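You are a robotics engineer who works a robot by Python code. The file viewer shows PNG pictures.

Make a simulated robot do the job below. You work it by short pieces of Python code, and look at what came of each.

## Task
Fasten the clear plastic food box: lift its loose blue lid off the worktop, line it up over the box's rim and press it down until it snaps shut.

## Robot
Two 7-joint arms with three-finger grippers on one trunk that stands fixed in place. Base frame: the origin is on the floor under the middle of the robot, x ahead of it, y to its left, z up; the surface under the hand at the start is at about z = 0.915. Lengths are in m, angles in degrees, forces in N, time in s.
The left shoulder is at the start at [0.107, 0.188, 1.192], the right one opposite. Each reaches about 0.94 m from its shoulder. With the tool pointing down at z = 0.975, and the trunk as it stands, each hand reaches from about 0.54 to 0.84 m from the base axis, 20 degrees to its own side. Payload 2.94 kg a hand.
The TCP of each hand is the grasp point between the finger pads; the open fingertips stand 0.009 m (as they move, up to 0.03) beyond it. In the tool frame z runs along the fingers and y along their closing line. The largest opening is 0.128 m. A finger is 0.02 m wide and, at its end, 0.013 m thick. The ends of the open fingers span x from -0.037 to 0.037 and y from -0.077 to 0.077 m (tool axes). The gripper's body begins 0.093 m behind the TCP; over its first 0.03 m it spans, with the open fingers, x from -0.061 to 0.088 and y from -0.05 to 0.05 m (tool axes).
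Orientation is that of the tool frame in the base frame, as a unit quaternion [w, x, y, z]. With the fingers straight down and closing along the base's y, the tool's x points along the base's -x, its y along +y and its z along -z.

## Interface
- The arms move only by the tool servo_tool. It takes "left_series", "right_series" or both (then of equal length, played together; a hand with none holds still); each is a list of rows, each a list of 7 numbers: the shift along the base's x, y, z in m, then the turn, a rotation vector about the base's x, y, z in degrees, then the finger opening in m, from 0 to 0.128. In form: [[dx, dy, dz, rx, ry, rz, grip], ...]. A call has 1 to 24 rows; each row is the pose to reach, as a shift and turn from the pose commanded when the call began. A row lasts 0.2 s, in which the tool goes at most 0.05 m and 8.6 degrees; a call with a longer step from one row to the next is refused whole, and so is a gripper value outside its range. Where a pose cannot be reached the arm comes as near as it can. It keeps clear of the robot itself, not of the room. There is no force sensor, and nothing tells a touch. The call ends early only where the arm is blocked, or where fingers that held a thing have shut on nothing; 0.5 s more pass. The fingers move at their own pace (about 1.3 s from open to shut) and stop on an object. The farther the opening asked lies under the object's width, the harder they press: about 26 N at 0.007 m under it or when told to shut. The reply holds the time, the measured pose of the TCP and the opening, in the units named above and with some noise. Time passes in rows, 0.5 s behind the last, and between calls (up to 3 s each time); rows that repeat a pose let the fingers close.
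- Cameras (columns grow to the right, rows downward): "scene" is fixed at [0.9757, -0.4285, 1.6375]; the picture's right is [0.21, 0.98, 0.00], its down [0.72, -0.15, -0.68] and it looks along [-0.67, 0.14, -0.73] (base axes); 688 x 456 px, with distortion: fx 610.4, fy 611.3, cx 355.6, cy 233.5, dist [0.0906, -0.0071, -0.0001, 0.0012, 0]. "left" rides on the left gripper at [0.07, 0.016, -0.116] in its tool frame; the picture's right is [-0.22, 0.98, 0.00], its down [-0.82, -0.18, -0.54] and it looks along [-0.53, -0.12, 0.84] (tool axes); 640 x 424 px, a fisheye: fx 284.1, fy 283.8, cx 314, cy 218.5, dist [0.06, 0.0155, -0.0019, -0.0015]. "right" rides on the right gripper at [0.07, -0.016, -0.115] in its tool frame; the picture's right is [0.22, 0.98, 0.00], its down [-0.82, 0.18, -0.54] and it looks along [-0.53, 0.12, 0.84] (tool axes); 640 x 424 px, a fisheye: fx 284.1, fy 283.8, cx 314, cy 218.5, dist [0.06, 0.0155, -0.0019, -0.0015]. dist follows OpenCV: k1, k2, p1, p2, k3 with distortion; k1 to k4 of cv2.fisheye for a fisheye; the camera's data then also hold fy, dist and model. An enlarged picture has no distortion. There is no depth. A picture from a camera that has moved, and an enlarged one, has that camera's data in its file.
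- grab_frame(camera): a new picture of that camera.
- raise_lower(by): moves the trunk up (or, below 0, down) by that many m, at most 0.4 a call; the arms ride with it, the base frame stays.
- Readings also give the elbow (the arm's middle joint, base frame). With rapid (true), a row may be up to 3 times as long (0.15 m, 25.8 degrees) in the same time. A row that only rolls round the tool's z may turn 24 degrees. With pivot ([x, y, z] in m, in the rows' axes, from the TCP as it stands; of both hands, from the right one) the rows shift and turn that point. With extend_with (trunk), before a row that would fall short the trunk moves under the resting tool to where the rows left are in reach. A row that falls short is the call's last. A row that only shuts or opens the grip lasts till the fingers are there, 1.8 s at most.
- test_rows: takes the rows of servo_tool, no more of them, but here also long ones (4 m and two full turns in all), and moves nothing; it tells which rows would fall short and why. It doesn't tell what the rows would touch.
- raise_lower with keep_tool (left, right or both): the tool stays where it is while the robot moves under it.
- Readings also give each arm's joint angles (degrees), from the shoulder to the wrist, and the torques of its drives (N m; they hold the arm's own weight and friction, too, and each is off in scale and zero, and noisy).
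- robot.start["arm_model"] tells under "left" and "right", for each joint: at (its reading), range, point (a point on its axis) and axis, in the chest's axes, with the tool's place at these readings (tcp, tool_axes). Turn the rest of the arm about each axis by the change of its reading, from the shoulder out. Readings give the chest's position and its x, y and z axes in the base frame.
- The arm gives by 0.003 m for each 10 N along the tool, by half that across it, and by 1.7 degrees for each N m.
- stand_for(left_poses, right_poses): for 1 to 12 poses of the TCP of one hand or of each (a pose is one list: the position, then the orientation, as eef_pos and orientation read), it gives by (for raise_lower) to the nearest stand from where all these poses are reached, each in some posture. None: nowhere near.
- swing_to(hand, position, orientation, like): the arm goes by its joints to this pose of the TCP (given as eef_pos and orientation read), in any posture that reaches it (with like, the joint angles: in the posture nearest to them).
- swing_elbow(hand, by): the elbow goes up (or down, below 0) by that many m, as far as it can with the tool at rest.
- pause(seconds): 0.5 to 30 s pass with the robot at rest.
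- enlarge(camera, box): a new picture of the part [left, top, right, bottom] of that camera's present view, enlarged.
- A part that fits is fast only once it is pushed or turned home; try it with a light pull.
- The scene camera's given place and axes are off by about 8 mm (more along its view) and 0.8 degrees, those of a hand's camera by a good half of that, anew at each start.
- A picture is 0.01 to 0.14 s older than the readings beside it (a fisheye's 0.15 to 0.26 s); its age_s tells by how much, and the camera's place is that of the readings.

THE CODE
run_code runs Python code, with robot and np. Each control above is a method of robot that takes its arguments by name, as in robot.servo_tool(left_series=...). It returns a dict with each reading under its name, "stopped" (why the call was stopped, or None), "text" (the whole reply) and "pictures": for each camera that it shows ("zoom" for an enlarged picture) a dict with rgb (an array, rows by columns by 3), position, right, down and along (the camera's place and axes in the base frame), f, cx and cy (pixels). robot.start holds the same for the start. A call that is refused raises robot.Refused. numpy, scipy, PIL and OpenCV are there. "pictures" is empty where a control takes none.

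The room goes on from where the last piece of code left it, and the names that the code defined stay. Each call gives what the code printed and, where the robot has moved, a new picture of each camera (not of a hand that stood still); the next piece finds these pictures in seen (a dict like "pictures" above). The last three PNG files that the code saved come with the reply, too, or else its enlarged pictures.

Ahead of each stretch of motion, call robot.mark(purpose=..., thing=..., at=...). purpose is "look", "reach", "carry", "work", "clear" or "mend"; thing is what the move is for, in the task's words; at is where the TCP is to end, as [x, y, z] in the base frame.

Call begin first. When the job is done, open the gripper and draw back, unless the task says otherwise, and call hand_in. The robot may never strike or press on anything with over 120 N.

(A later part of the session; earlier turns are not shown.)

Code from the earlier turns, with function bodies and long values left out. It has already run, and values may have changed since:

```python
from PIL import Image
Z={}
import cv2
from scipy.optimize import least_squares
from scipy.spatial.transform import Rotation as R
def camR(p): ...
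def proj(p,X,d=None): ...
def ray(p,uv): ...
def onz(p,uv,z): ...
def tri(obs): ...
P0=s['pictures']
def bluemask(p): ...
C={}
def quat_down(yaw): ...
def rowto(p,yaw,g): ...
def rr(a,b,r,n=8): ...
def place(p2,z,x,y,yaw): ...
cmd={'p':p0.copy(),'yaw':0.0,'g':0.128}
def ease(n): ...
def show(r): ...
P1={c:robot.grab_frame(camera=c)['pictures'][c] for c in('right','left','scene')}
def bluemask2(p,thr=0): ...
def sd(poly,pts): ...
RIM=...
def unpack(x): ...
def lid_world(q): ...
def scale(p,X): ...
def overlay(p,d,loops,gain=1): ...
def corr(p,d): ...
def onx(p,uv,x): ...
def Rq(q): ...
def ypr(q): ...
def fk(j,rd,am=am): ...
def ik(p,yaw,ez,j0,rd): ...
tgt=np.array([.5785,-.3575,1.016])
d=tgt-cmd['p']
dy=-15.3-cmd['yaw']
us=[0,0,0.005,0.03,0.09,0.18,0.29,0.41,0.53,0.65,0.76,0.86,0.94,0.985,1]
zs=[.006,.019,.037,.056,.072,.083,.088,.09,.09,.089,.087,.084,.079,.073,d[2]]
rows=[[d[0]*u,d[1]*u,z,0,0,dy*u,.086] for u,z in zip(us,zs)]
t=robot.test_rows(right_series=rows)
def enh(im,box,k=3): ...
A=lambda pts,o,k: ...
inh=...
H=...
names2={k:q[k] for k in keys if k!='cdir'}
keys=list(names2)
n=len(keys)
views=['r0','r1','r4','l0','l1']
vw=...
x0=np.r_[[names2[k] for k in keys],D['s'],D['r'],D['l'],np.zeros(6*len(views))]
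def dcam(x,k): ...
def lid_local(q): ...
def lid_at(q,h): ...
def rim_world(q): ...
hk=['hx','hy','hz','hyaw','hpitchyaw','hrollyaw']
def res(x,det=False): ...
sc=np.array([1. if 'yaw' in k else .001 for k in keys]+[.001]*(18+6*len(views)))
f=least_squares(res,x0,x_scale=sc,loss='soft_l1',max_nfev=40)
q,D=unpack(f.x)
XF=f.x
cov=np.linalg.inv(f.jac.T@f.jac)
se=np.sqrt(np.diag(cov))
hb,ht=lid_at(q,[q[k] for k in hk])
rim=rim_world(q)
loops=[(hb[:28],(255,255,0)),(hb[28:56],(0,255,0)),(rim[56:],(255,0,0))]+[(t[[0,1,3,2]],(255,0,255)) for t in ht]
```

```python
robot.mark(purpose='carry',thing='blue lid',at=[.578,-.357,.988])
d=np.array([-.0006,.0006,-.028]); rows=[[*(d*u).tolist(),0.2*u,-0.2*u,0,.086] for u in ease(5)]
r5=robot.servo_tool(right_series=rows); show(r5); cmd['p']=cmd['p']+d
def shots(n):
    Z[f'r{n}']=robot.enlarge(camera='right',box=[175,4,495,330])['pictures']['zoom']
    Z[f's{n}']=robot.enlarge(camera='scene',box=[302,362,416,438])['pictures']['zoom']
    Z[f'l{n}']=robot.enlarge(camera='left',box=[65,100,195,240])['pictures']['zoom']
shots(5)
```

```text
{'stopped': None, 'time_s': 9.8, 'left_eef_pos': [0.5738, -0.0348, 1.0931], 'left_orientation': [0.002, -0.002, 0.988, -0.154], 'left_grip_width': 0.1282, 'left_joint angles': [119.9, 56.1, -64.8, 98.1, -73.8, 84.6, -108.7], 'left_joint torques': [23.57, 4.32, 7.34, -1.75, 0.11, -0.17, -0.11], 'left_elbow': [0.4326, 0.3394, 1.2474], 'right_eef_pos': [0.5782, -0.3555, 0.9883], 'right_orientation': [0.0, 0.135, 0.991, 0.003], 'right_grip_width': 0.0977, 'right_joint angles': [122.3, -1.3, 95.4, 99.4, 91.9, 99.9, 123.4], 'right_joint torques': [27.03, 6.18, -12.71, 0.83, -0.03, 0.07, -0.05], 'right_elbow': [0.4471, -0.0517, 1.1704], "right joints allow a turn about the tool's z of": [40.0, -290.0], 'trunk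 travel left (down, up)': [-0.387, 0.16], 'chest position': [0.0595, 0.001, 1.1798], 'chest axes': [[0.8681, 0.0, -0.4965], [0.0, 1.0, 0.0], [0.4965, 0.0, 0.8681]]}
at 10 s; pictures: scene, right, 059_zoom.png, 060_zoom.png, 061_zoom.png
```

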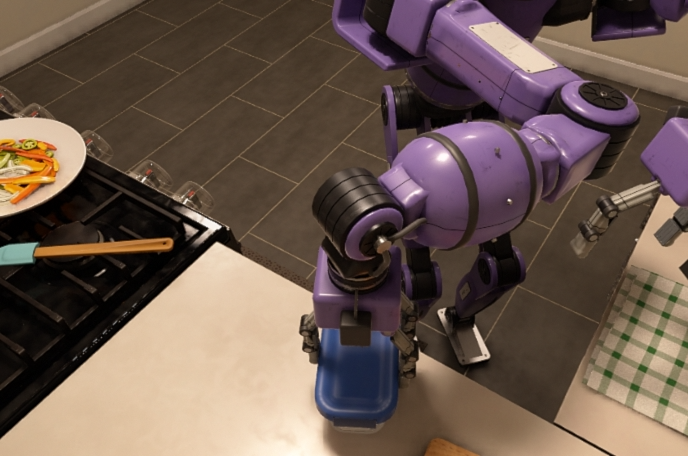

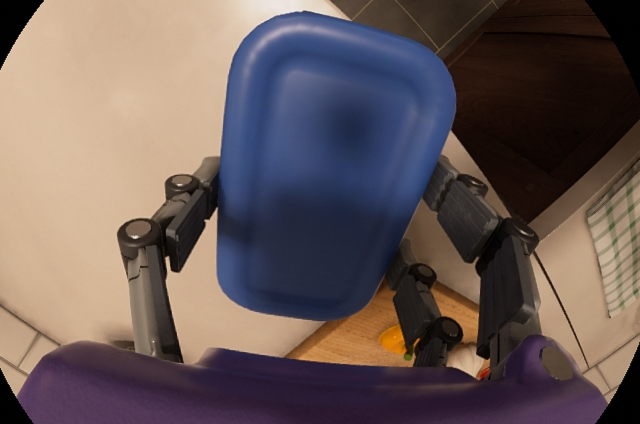

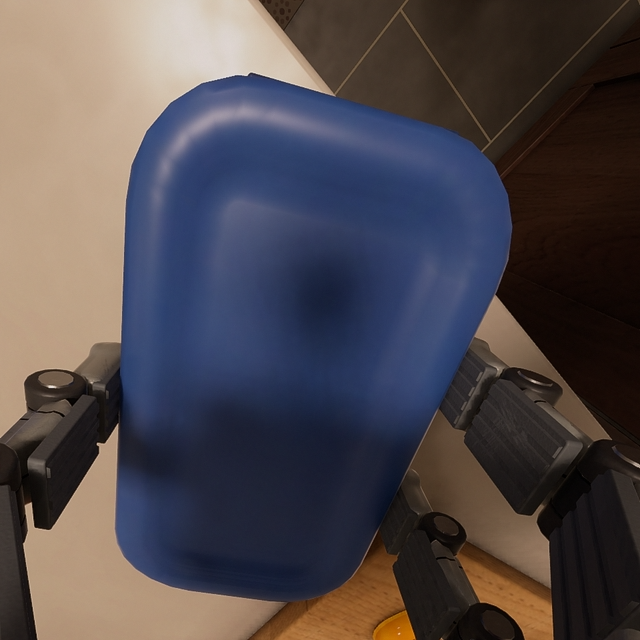

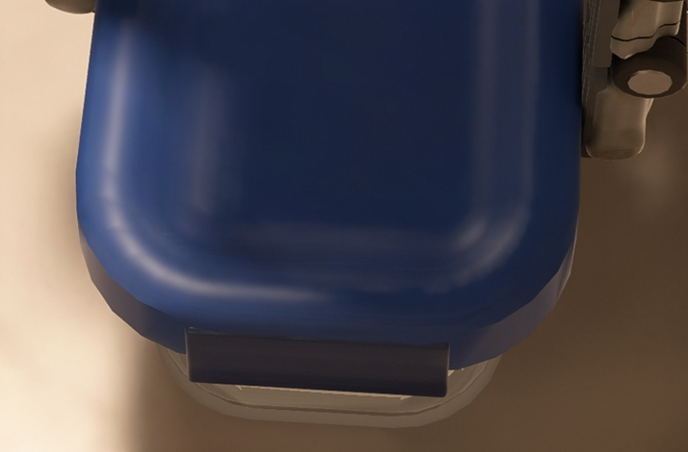

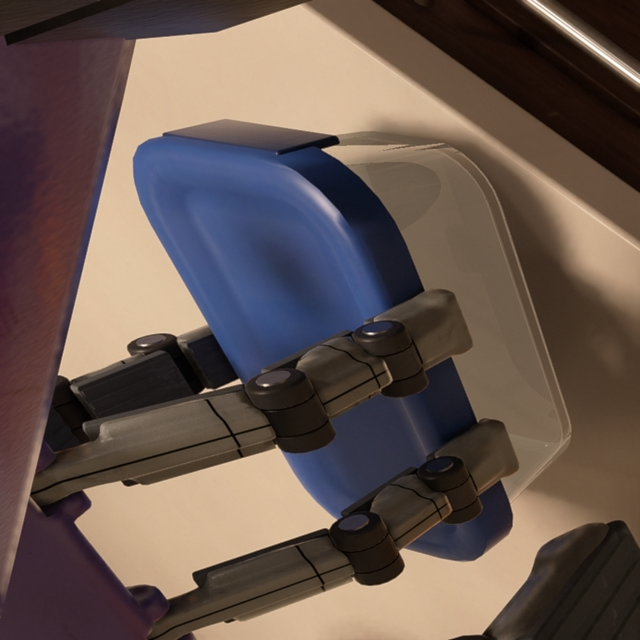

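```python
def fitlid(obs,h0):
    def f(h):
        hb,ht=lid_at(q,h); o=[]
        for p,d,t,idx,uv,c in obs:
            if uv is not None: o.append(((proj(p,ht[t][idx],d)-uv)*scale(p,hb)/.0004).ravel())
            if c is not None: o.append(np.min([sd(proj(p,a,d),np.array(c,float)) for a in [hb]+ht],0)*scale(p,hb)/.0004)
        return np.concatenate(o)
    o=least_squares(f,h0,x_scale=[.001]*3+[1]*3,loss='soft_l1'); return o.x,np.sqrt((o.fun**2).mean())
def fixl(k):
    for a in('position','right','down','along'): Z[k][a]=Z['l4'][a]
fixl('l5')
h5,e_=fitlid([(Z['s5'],D['s'],0,[3,2,1,0],[(186,329),(449,344),(189,380),(446,397)],[(95,20),(85,100),(76,180),(79,235),(92,280),(125,318),(160,344),(475,364),(510,348),(550,313),(572,268),(579,200),(581,170)]),
 (Z['l5'],dcam(XF,'l4'),1,[3,1,2,0],[(163,133),(225,119),(278,150),(335,135)],[(133,153),(137,190),(143,141),(170,255),(200,315),(370,185),(400,230),(422,285),(305,487),(330,512),(440,558),(475,561),(500,542),(513,522),(505,490),(465,395)])],[.5775,-.358,.963,-15.3,0,0])
print(h5,e_,[q[k] for k in('bx','by','byaw')])
for dz in(-.01,-.02,-.03):
    print(dz,robot.test_rows(right_series=[[0,0,dz*u,0,0,0,.086] for u in ease(5)])['text'])
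```

```text
[  0.5775  -0.3565   0.9651 -15.4962   0.5785  -0.088 ] 1.0406265395851235 [np.float64(0.5774630209900559), np.float64(-0.35792356589857527), np.float64(-15.264487794040251)]
-0.01 every row is in reach
-0.02 every row is in reach
-0.03 every row is in reach
at 10 s; pictures: scene
```

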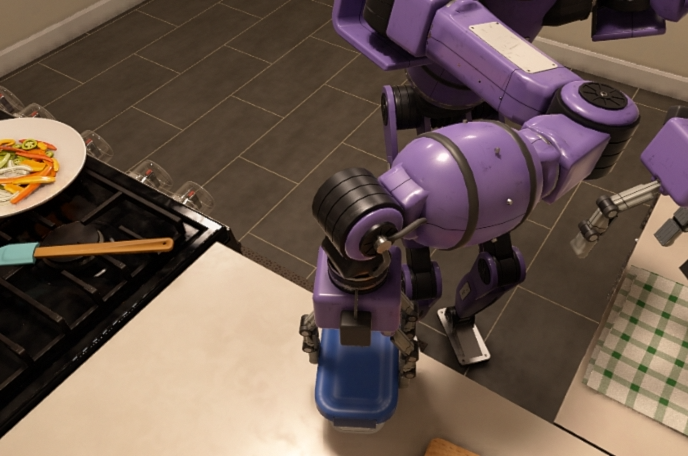

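```python
robot.mark(purpose='work',thing='blue lid',at=[.578,-.358,.976])
zs=[-.002,-.005,-.009,-.013,-.017,-.020,-.022]
us=[.6,1,1,1,1,1,1]
rows=[[0,-.001*u,z,-.08*u,-.3*u,.1*u,.086] for u,z in zip(us,zs)]
r6=robot.servo_tool(right_series=rows); show(r6)
if r6['stopped'] is None: cmd['p']=cmd['p']+rows[-1][:3]
else: cmd['p']=np.array(r6['right_eef_pos'])
print('cmd',cmd['p'])
def force(r,r0):
    t,M,pts,axs=fk(r['right_joint angles'],r); J=np.cross(axs,t-pts)
    dt=np.array(r['right_joint torques'])-r0['right_joint torques']
    return np.linalg.lstsq(J,dt,rcond=None)[0]
print(force(r6,r5))
shots(6)
```

```text
{'stopped': None, 'time_s': 11.5, 'left_eef_pos': [0.5719, -0.0325, 1.0943], 'left_orientation': [0.002, -0.002, 0.988, -0.155], 'left_grip_width': 0.1282, 'left_joint angles': [119.9, 56.1, -64.8, 98.1, -73.9, 84.5, -108.7], 'left_joint torques': [24.02, 4.07, 7.75, -2.05, 0.06, -0.15, -0.11], 'left_elbow': [0.4326, 0.3394, 1.2474], 'right_eef_pos': [0.5782, -0.3565, 0.9796], 'right_orientation': [0.008, 0.134, 0.991, 0.006], 'right_grip_width': 0.0972, 'right_joint angles': [121.5, -1.4, 96.0, 99.8, 93.8, 99.1, 123.2], 'right_joint torques': [14.51, 4.26, -4.39, 0.3, -0.62, -0.94, -0.02], 'right_elbow': [0.4464, -0.0519, 1.1673], "right joints allow a turn about the tool's z of": [40.0, -290.0], 'trunk travel left (down, up)': [-0.387, 0.16], 'chest position': [0.0581, 0.0015, 1.1782], 'chest axes': [[0.8689, -0.0005, -0.4951], [0.0, 1.0, -0.001], [0.4951, 0.0009, 0.8689]]}
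cmd [ 0.5779 -0.3579  0.966 ]
[  0.8098  -3.4255 -26.3316]
at 11 s; pictures: scene, right, 068_zoom.png, 069_zoom.png, 070_zoom.png
```

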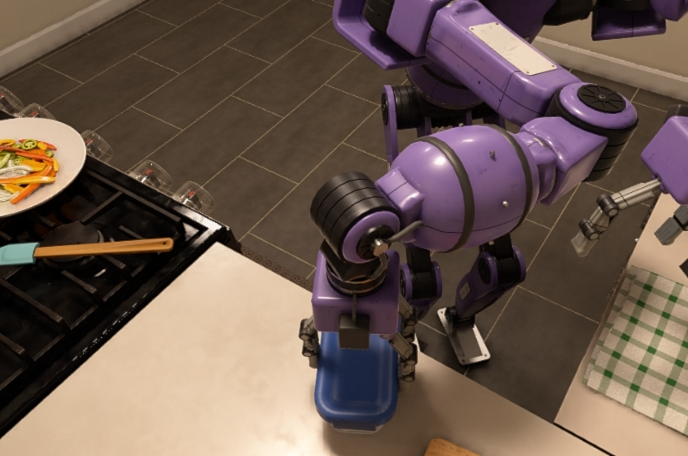

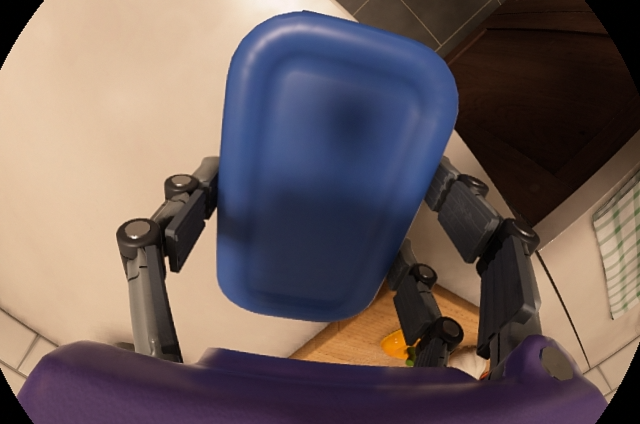

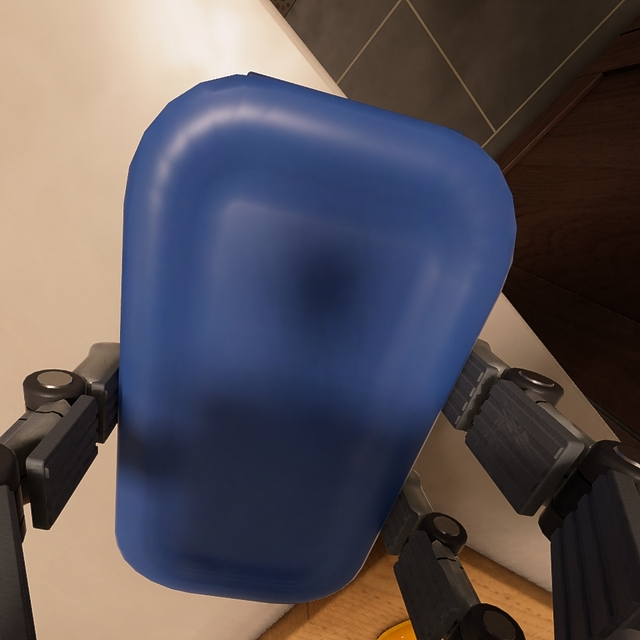

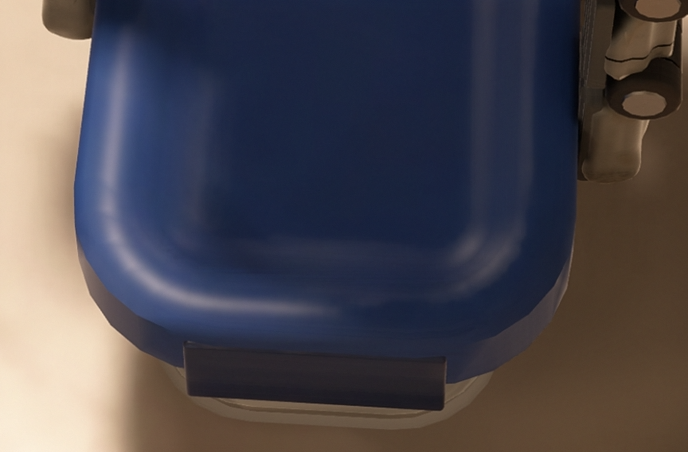

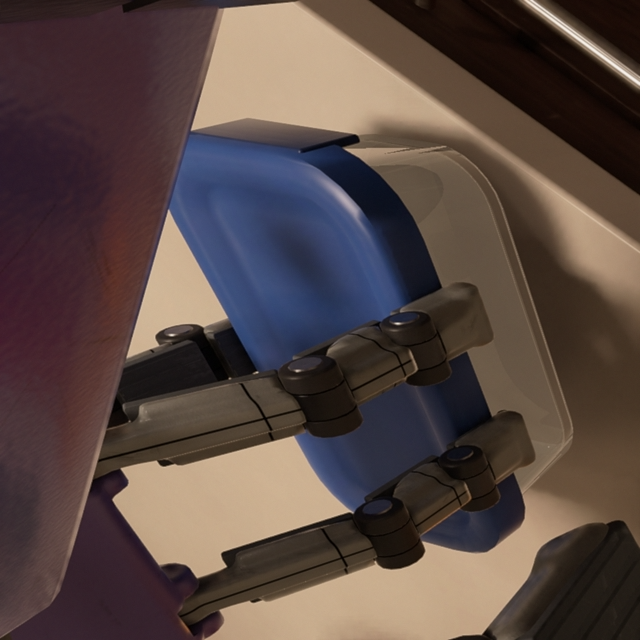

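```python
h6,e_=fitlid([(Z['s6'],D['s'],0,[3,2,1,0],[(184,343),(446,358),(187,394),(443,410)],[(92,30),(84,110),(74,195),(77,245),(90,293),(123,331),(160,358),(475,377),(508,362),(548,326),(570,282),(577,210)]),
 (Z['l6'],dcam(XF,'l4'),1,[1,2,0],[(247,118),(299,148),(357,134)],[(172,210),(200,273),(222,320),(390,182),(420,225),(440,280),(325,482),(348,505),(455,548),(487,552),(510,535),(525,514),(516,480),(483,390)])],h5)
print(h6,e_)
print(Z['l6']['position'],Z['l4']['position'])
P6=robot.grab_frame(camera='left')['pictures']['left']
Image.fromarray(P6['rgb']).save('a.png')
print(robot.test_rows(right_series=[[0,0,-.015*u,0,0,0,.086] for u in ease(5)])['text'])
```

```text
[  0.5765  -0.357    0.9573 -15.4232   0.4462  -0.5215] 1.7398820012594327
[0.5009 0.0181 1.1998] [0.5031 0.0163 1.1995]
every row is in reach
at 11 s; pictures: scene, a.png
```

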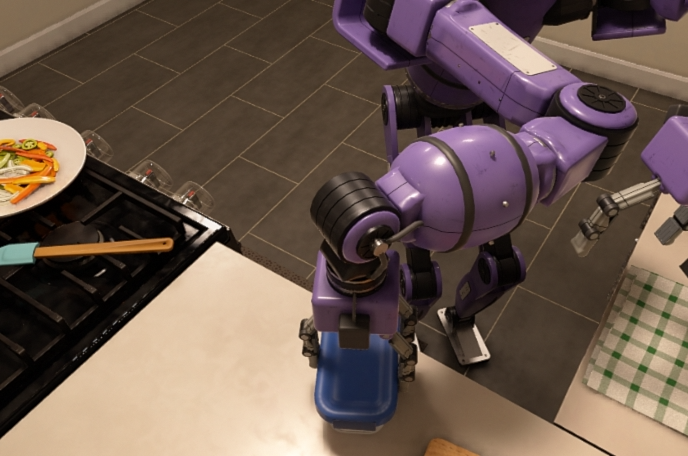

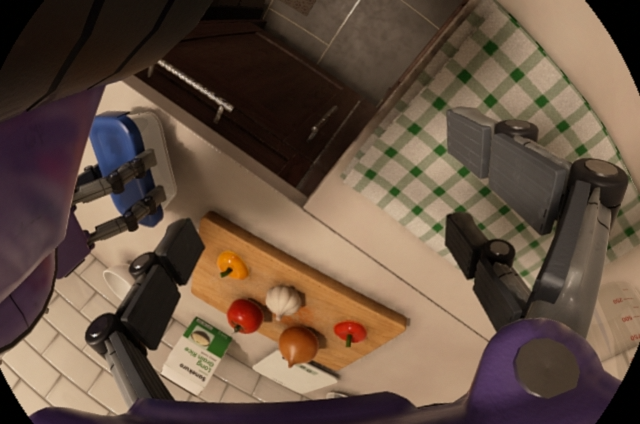

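```python
robot.mark(purpose='work',thing='blue lid',at=[.578,-.357,.975])
e=ease(5)
rows=[[0,0,-.012*u,0,.4*u,0,.086] for u in e]
lrows=[[.03*u,.025*u,0,0,0,0,.128] for u in e]
t=robot.test_rows(right_series=rows,left_series=lrows); print(t['text'])
r7=robot.servo_tool(right_series=rows,left_series=lrows); show(r7)
if r7['stopped'] is None: cmd['p']=cmd['p']+rows[-1][:3]
else: cmd['p']=np.array(r7['right_eef_pos'])
print('cmd',cmd['p'],force(r7,r5))
shots(7)
```

```text
every row is in reach
{'stopped': None, 'time_s': 13.6, 'left_eef_pos': [0.6036, -0.0112, 1.0939], 'left_orientation': [0.002, -0.002, 0.988, -0.155], 'left_grip_width': 0.1282, 'left_joint angles': [119.0, 56.7, -64.4, 92.5, -73.8, 86.2, -115.0], 'left_joint torques': [24.72, 4.27, 7.81, -1.44, 0.08, -0.16, -0.04], 'left_elbow': [0.4336, 0.3445, 1.2435], 'right_eef_pos': [0.5788, -0.3563, 0.965], 'right_orientation': [0.003, 0.134, 0.991, 0.005], 'right_grip_width': 0.0983, 'right_joint angles': [120.3, -1.7, 96.8, 99.5, 94.7, 98.4, 123.6], 'right_joint torques': [15.96, 6.06, -5.13, 0.87, -0.85, -1.1, -0.03], 'right_elbow': [0.4434, -0.0511, 1.1562], "left joints allow a turn about the tool's z of": [60.0, -20.0], "right joints allow a turn about the tool's z of": [40.0, -300.0], 'trunk travel left (down, up)': [-0.387, 0.16], 'chest position': [0.0586, 0.0014, 1.1781], 'chest axes': [[0.8686, -0.0005, -0.4955], [0.0, 1.0, -0.001], [0.4955, 0.0009, 0.8686]]}
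cmd [ 0.5779 -0.3579  0.954 ] [ -0.628   -5.2339 -22.6964]
at 14 s; pictures: scene, right, left, 077_zoom.png, 078_zoom.png, 079_zoom.png
```

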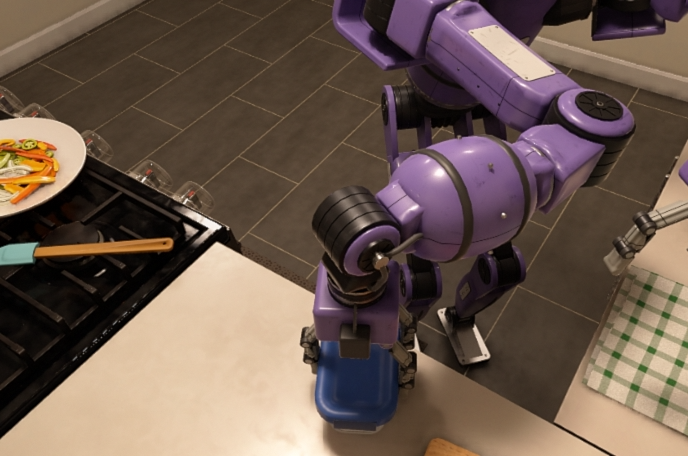

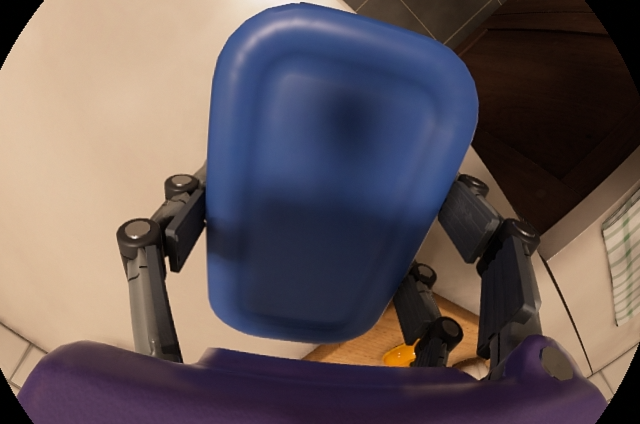

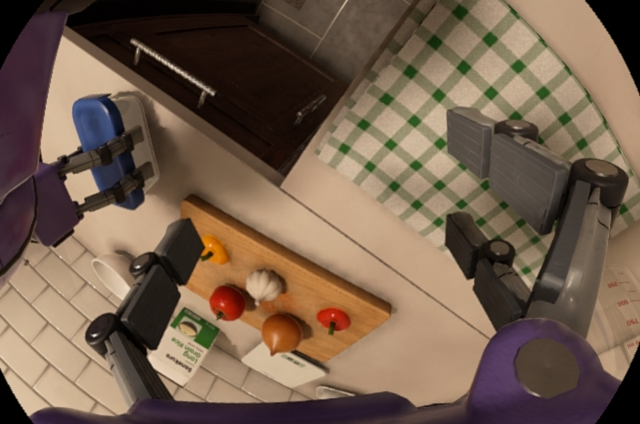

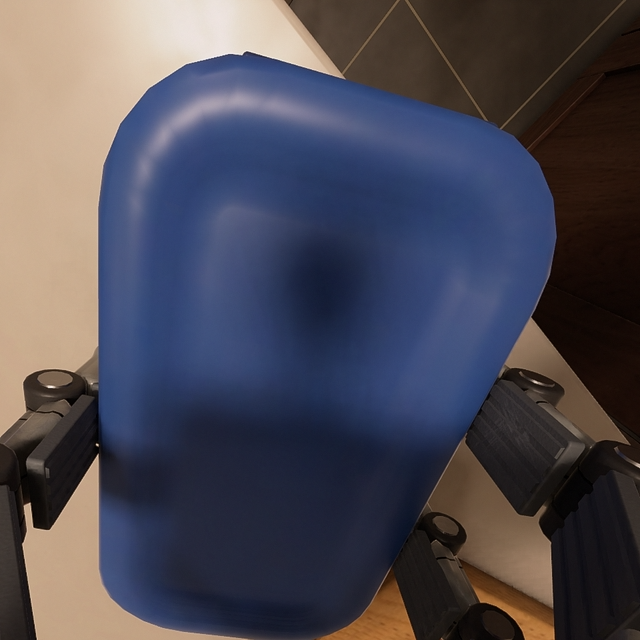

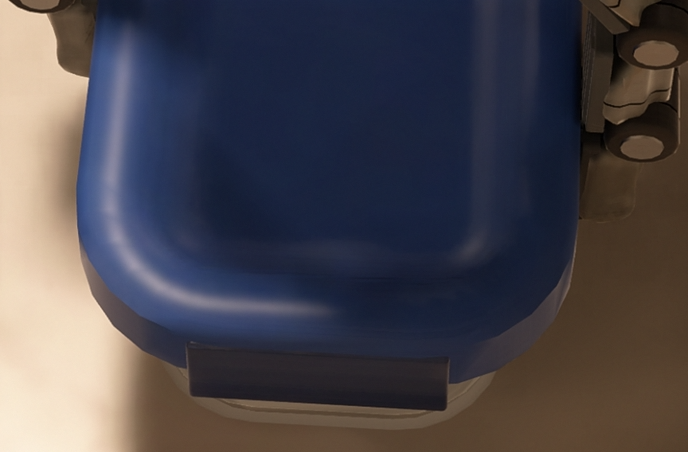

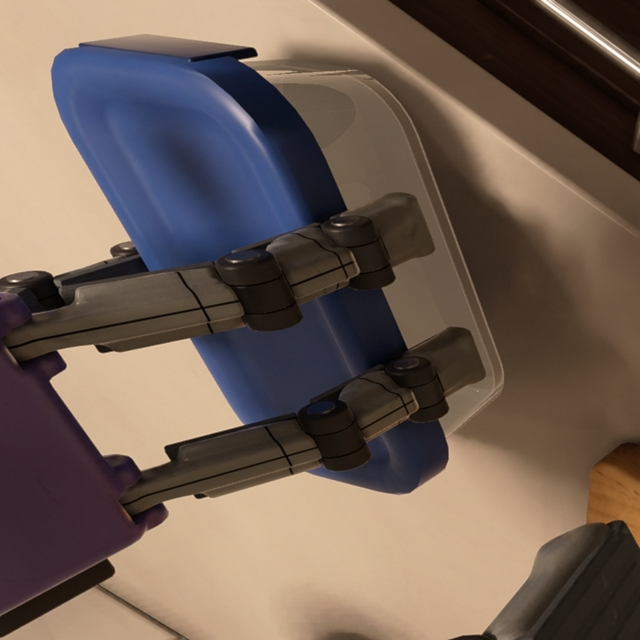

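```python
Z['l7b']=robot.enlarge(camera='left',box=[55,80,185,220])['pictures']['zoom']
robot.mark(purpose='work',thing='blue lid',at=[.578,-.357,.974])
rows=[[0,0,.020*u,0,0,0,.086] for u in ease(5)]
r8=robot.servo_tool(right_series=rows); show(r8)
if r8['stopped'] is None: cmd['p']=cmd['p']+rows[-1][:3]
else: cmd['p']=np.array(r8['right_eef_pos'])
print('cmd',cmd['p'],force(r8,r5))
def shots(n):
    Z[f'r{n}']=robot.enlarge(camera='right',box=[175,4,495,330])['pictures']['zoom']
    Z[f's{n}']=robot.enlarge(camera='scene',box=[302,362,416,438])['pictures']['zoom']
    Z[f'l{n}']=robot.enlarge(camera='left',box=[55,80,185,220])['pictures']['zoom']
shots(8)
Image.fromarray(np.hstack([Z['l7b']['rgb'],Z['l8']['rgb']])).save('a.png')
Image.fromarray(np.hstack([Z['s7']['rgb'],Z['s8']['rgb']])).save('b.png')
```

```text
{'stopped': None, 'time_s': 14.8, 'left_eef_pos': [0.6055, -0.0106, 1.094], 'left_orientation': [0.002, -0.002, 0.988, -0.154], 'left_grip_width': 0.1282, 'left_joint angles': [119.0, 56.7, -64.4, 92.5, -73.8, 86.2, -115.0], 'left_joint torques': [23.79, 4.76, 7.84, -1.69, 0.12, -0.19, -0.07], 'left_elbow': [0.4336, 0.3445, 1.2435], 'right_eef_pos': [0.5792, -0.3585, 0.9742], 'right_orientation': [-0.001, 0.134, 0.991, 0.002], 'right_grip_width': 0.097, 'right_joint angles': [121.0, -1.4, 95.9, 99.3, 93.3, 99.1, 123.5], 'right_joint torques': [26.9, 6.61, -12.66, 0.74, -0.09, 0.07, 0.04], 'right_elbow': [0.4437, -0.0516, 1.1618], "right joints allow a turn about the tool's z of": [40.0, -290.0], 'trunk travel left (down, up)': [-0.387, 0.16], 'chest position': [0.0587, -0.0006, 1.179], 'chest axes': [[0.868, 0.0001, -0.4965], [0.0, 1.0, 0.0001], [0.4965, -0.0001, 0.868]]}
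cmd [ 0.5779 -0.3579  0.974 ] [ 0.1204 -0.6795 -0.2077]
at 15 s; pictures: scene, right, a.png, b.png
```

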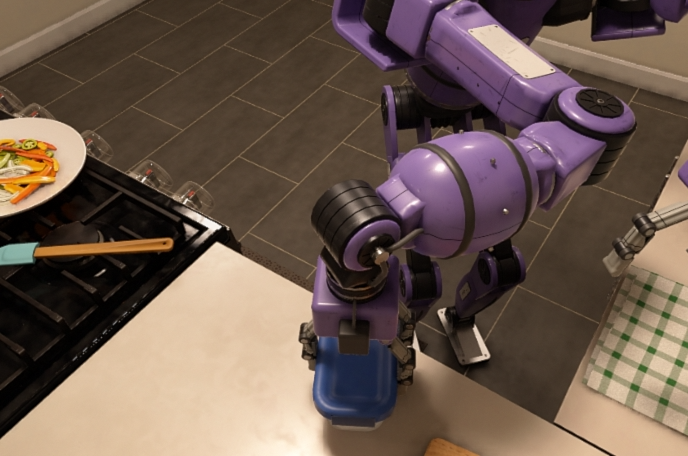

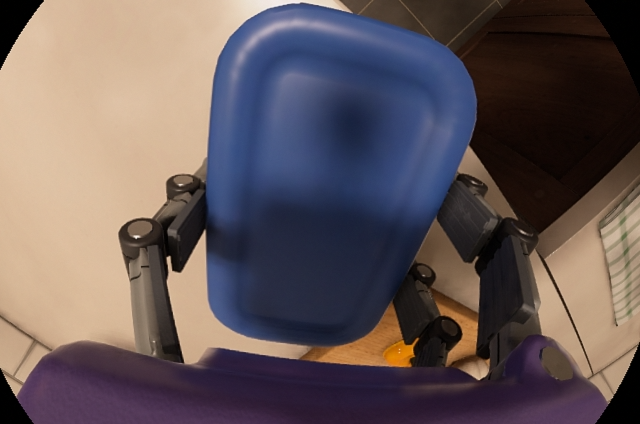

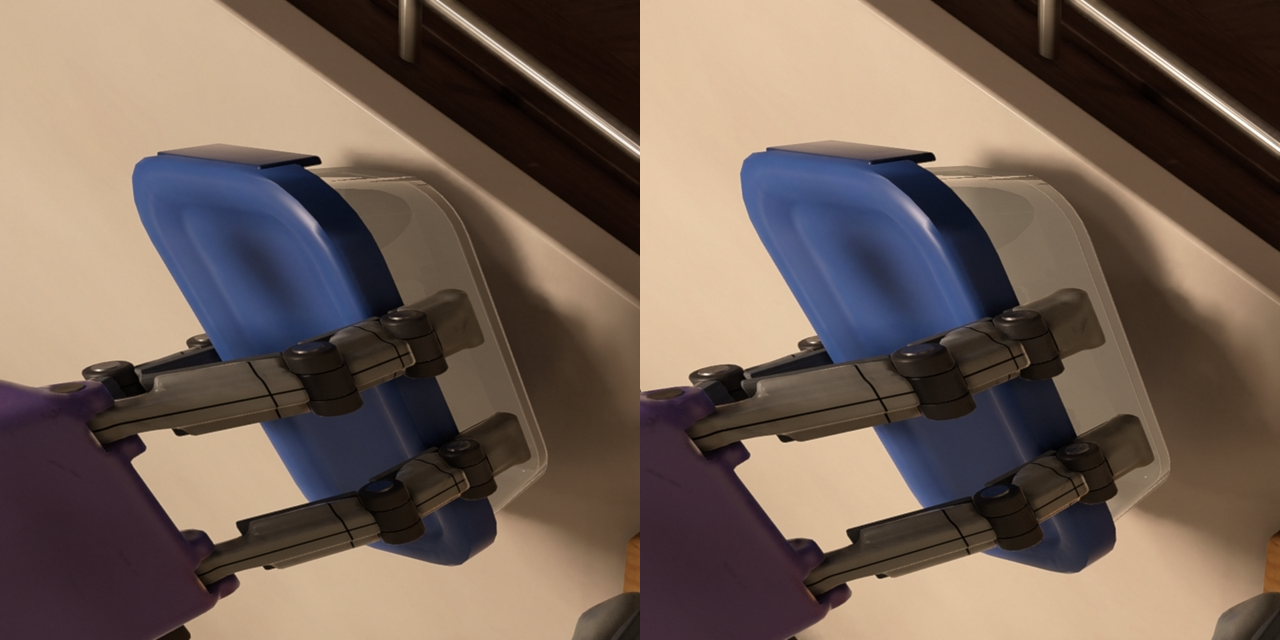

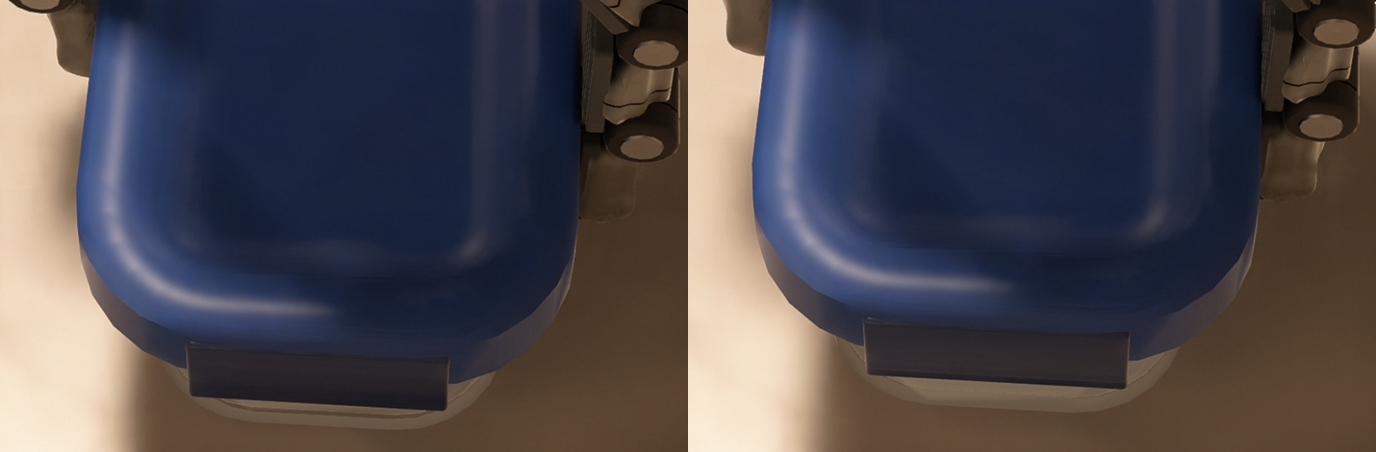

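```python
dl=dcam(XF,'l4')
h7,e7=fitlid([(Z['s7'],D['s'],0,[3,2,1,0],[(187,344),(449,358),(190,395),(446,410)],[(86,110),(77,200),(80,250),(93,293),(127,333),(572,282),(579,210)]),
 (Z['l7b'],dl,1,[3,1,2,0],[(158,152),(213,144),(257,165),(317,156)],[(133,176),(137,205),(455,566),(496,532),(400,297),(375,245)])],h6)
h8,e8=fitlid([(Z['s8'],D['s'],0,[3,2,1,0],[(175,319),(442,333),(179,373),(438,388)],[(74,90),(65,170),(68,222),(81,268),(116,308),(566,256),(573,180)]),
 (Z['l8'],dl,1,[3,1,2,0],[(127,149),(184,140),(230,161),(291,152)],[(101,175),(106,206),(433,573),(475,538),(377,298),(351,245)])],h6)
print(h7,e7);print(h8,e8)
def carry(X,ha,hb): 
    return R.from_euler('ZYX',hb[3:],degrees=True).apply(R.from_euler('ZYX',ha[3:],degrees=True).inv().apply(X-ha[:3]))+hb[:3]
X=onz(corr(Z['s7'],D['s']),[(400,429),(250,422)],.918); print(proj(Z['s8'],carry(X,h7,h8),D['s']))
X2=onz(corr(Z['l7b'],dl),[(547,466),(467,228),(425,181)],.92); print(proj(Z['l8'],carry(X2,h7,h8),dl))
Image.fromarray(np.hstack([enh(Z['l7b']['rgb'],[290,140,580,580],2),enh(Z['l8']['rgb'],[290,140,580,580],2)])).save('a.png')
Image.fromarray(np.vstack([enh(Z['s7']['rgb'],[120,300,540,450],3),enh(Z['s8']['rgb'],[120,300,540,450],3)])).save('b.png')
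```

```text
[  0.578   -0.3567   0.9586 -15.218   -0.2265   0.4135] 1.8228824748686652
[  0.5766  -0.3585   0.9658 -15.0968  -0.7807   0.0118] 1.9441385058490066
[[389.5205 409.2372]
 [238.4403 402.0322]]
[[530.4342 470.1745]
 [447.1744 227.3293]
 [403.9869 179.5069]]
at 15 s; pictures: a.png, b.png
```

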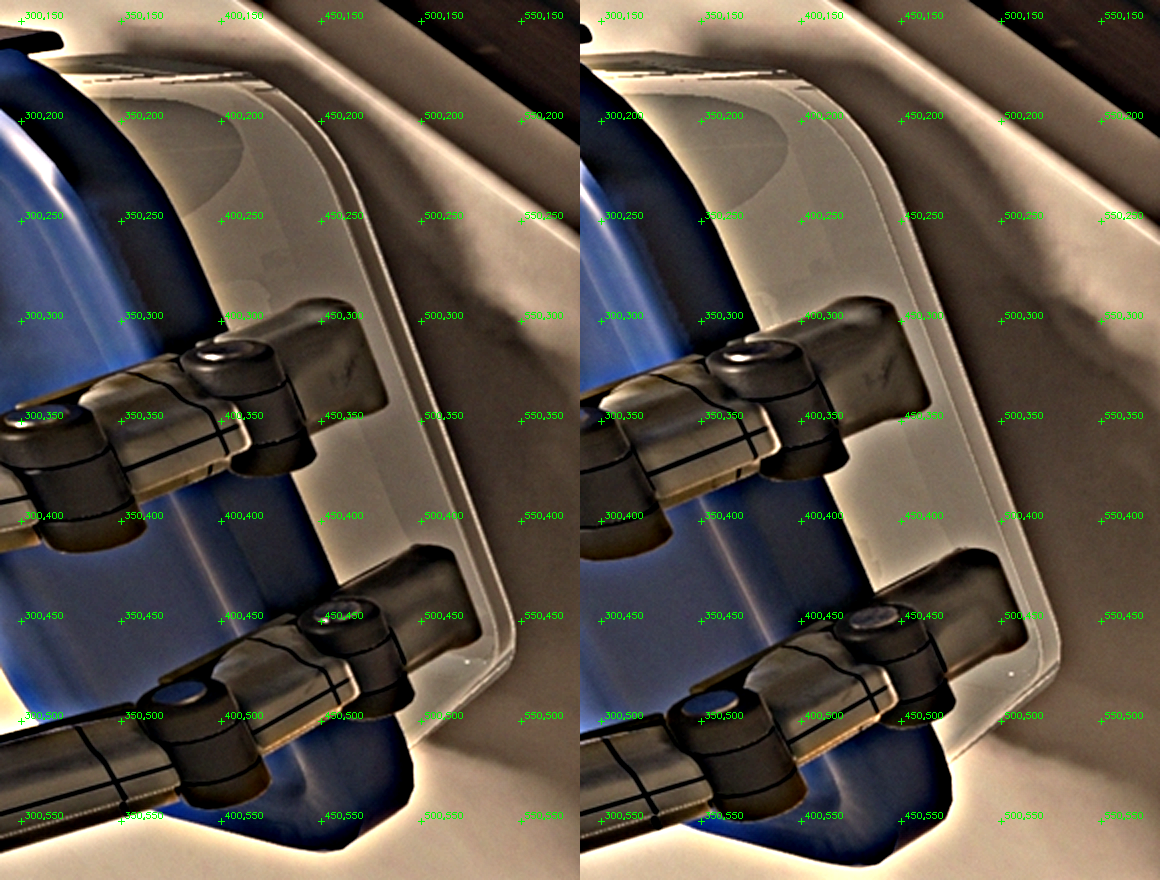

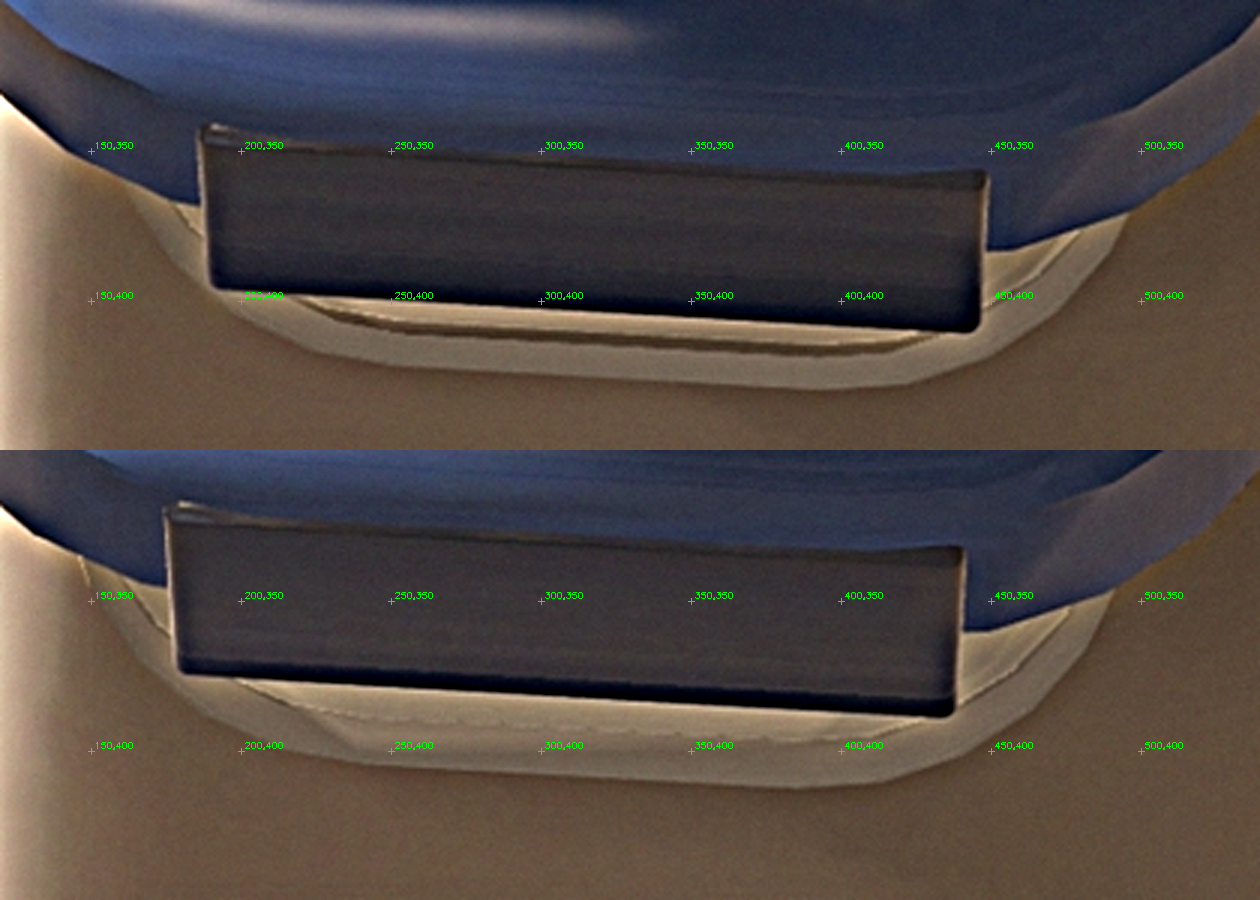

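```python
robot.mark(purpose='carry',thing='clear plastic food box',at=[.578,-.358,.965])
rows=[[0,0,-.009*u,0,0,0,.086] for u in ease(3)]
r9=robot.servo_tool(right_series=rows); show(r9); print(force(r9,r5))
rows=[[0,0,0,0,0,0,.128]]+[[0,-.05*max(0,(z-.06)/.065)**1.5,z,0,0,0,.128] for z in(.006,.019,.037,.057,.077,.095,.11,.12,.125)]
t=robot.test_rows(right_series=rows); print(t['text'])
if r9['stopped'] is None and 'every row' in t['text']:
    robot.mark(purpose='clear',thing='blue lid',at=[.578,-.408,1.09])
    r10=robot.servo_tool(right_series=rows); show(r10)
    Z['r10']=robot.enlarge(camera='right',box=[250,20,510,290])['pictures']['zoom']
    Z['s10']=robot.enlarge(camera='scene',box=[270,270,450,445])['pictures']['zoom']
    Z['l10']=robot.enlarge(camera='left',box=[55,80,185,220])['pictures']['zoom']
```

```text
{'stopped': None, 'time_s': 15.8, 'left_eef_pos': [0.6054, -0.0105, 1.0937], 'left_orientation': [0.002, -0.002, 0.988, -0.154], 'left_grip_width': 0.1282, 'left_joint angles': [119.0, 56.7, -64.4, 92.5, -73.8, 86.2, -115.0], 'left_joint torques': [24.15, 4.08, 7.47, -1.62, 0.15, -0.15, -0.08], 'left_elbow': [0.4336, 0.3445, 1.2435], 'right_eef_pos': [0.5782, -0.3581, 0.9658], 'right_orientation': [-0.001, 0.134, 0.991, 0.002], 'right_grip_width': 0.0968, 'right_joint angles': [120.4, -1.8, 96.4, 99.5, 94.1, 98.5, 123.5], 'right_joint torques': [26.66, 6.43, -12.84, 0.79, -0.09, 0.03, 0.05], 'right_elbow': [0.4446, -0.0504, 1.1606], "right joints allow a turn about the tool's z of": [40.0, -290.0], 'trunk travel left (down, up)': [-0.387, 0.16], 'chest position': [0.0587, -0.0005, 1.179], 'chest axes': [[0.868, 0.0, -0.4965], [0.0, 1.0, 0.0], [0.4965, 0.0, 0.868]]}
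[ 0.0883 -0.6875 -0.3766]
every row is in reach
{'stopped': None, 'time_s': 18.9, 'left_eef_pos': [0.6052, -0.0105, 1.0937], 'left_orientation': [0.002, -0.002, 0.988, -0.154], 'left_grip_width': 0.1282, 'left_joint angles': [119.0, 56.7, -64.4, 92.5, -73.8, 86.2, -115.0], 'left_joint torques': [23.85, 4.23, 7.57, -1.88, 0.09, -0.08, -0.1], 'left_elbow': [0.4336, 0.3445, 1.2435], 'right_eef_pos': [0.5781, -0.409, 1.0913], 'right_orientation': [-0.001, 0.134, 0.991, 0.003], 'right_grip_width': 0.1279, 'right_joint angles': [121.5, 10.9, 80.8, 90.1, 91.2, 114.3, 120.8], 'right_joint torques': [27.03, 6.65, -11.08, 0.81, 0.03, -0.05, -0.04], 'right_elbow': [0.469, -0.1206, 1.1924], "right joints allow a turn about the tool's z of": [50.0, -290.0], 'trunk travel left (down, up)': [-0.387, 0.16], 'chest position': [0.0585, -0.0003, 1.1787], 'chest axes': [[0.8679, -0.0001, -0.4967], [0.0, 1.0, -0.0001], [0.4967, 0.0, 0.8679]]}
at 19 s; pictures: scene, right, 090_zoom.png, 091_zoom.png, 092_zoom.png
```

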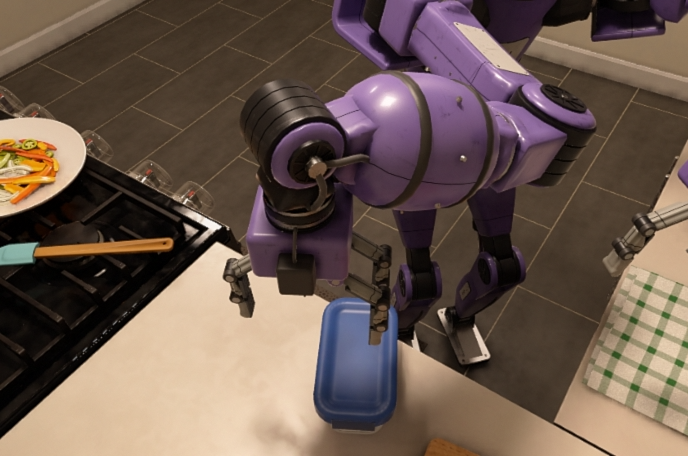

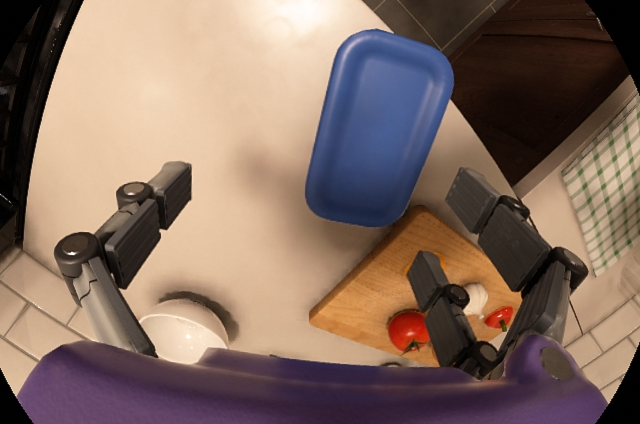

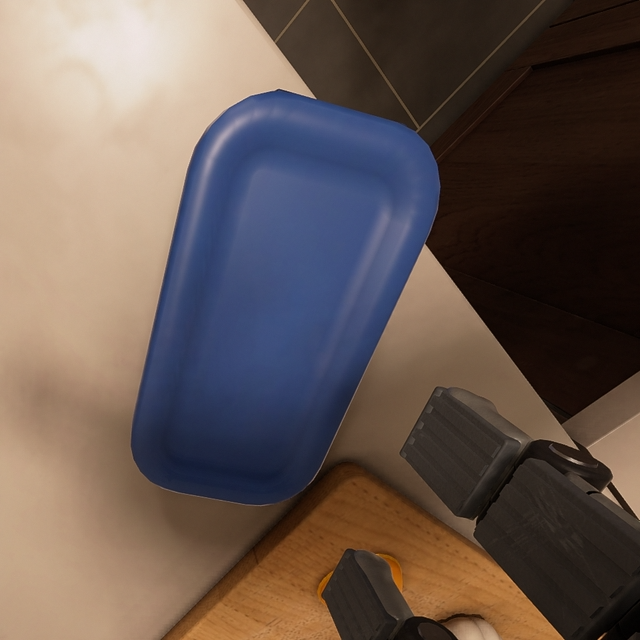

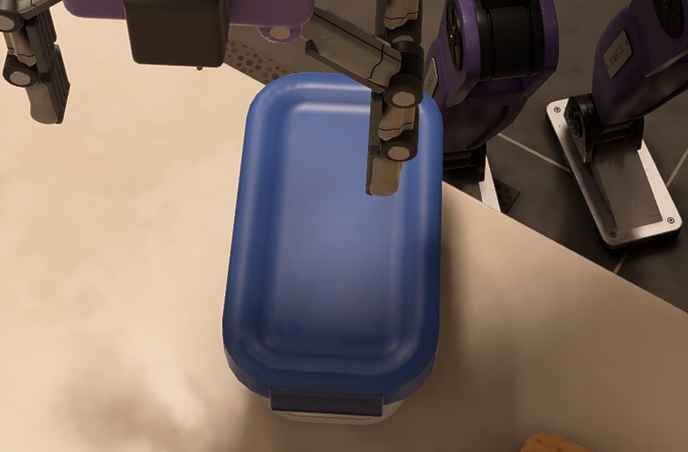

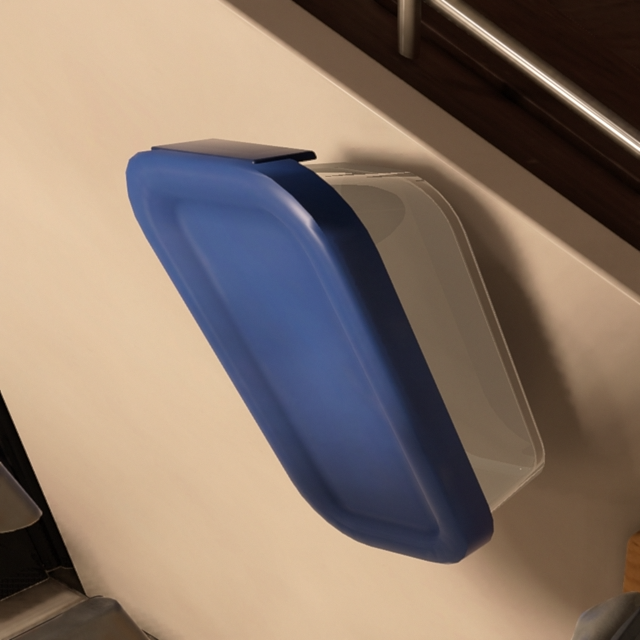

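Request:
hand_in()

```text
Handed in.
```

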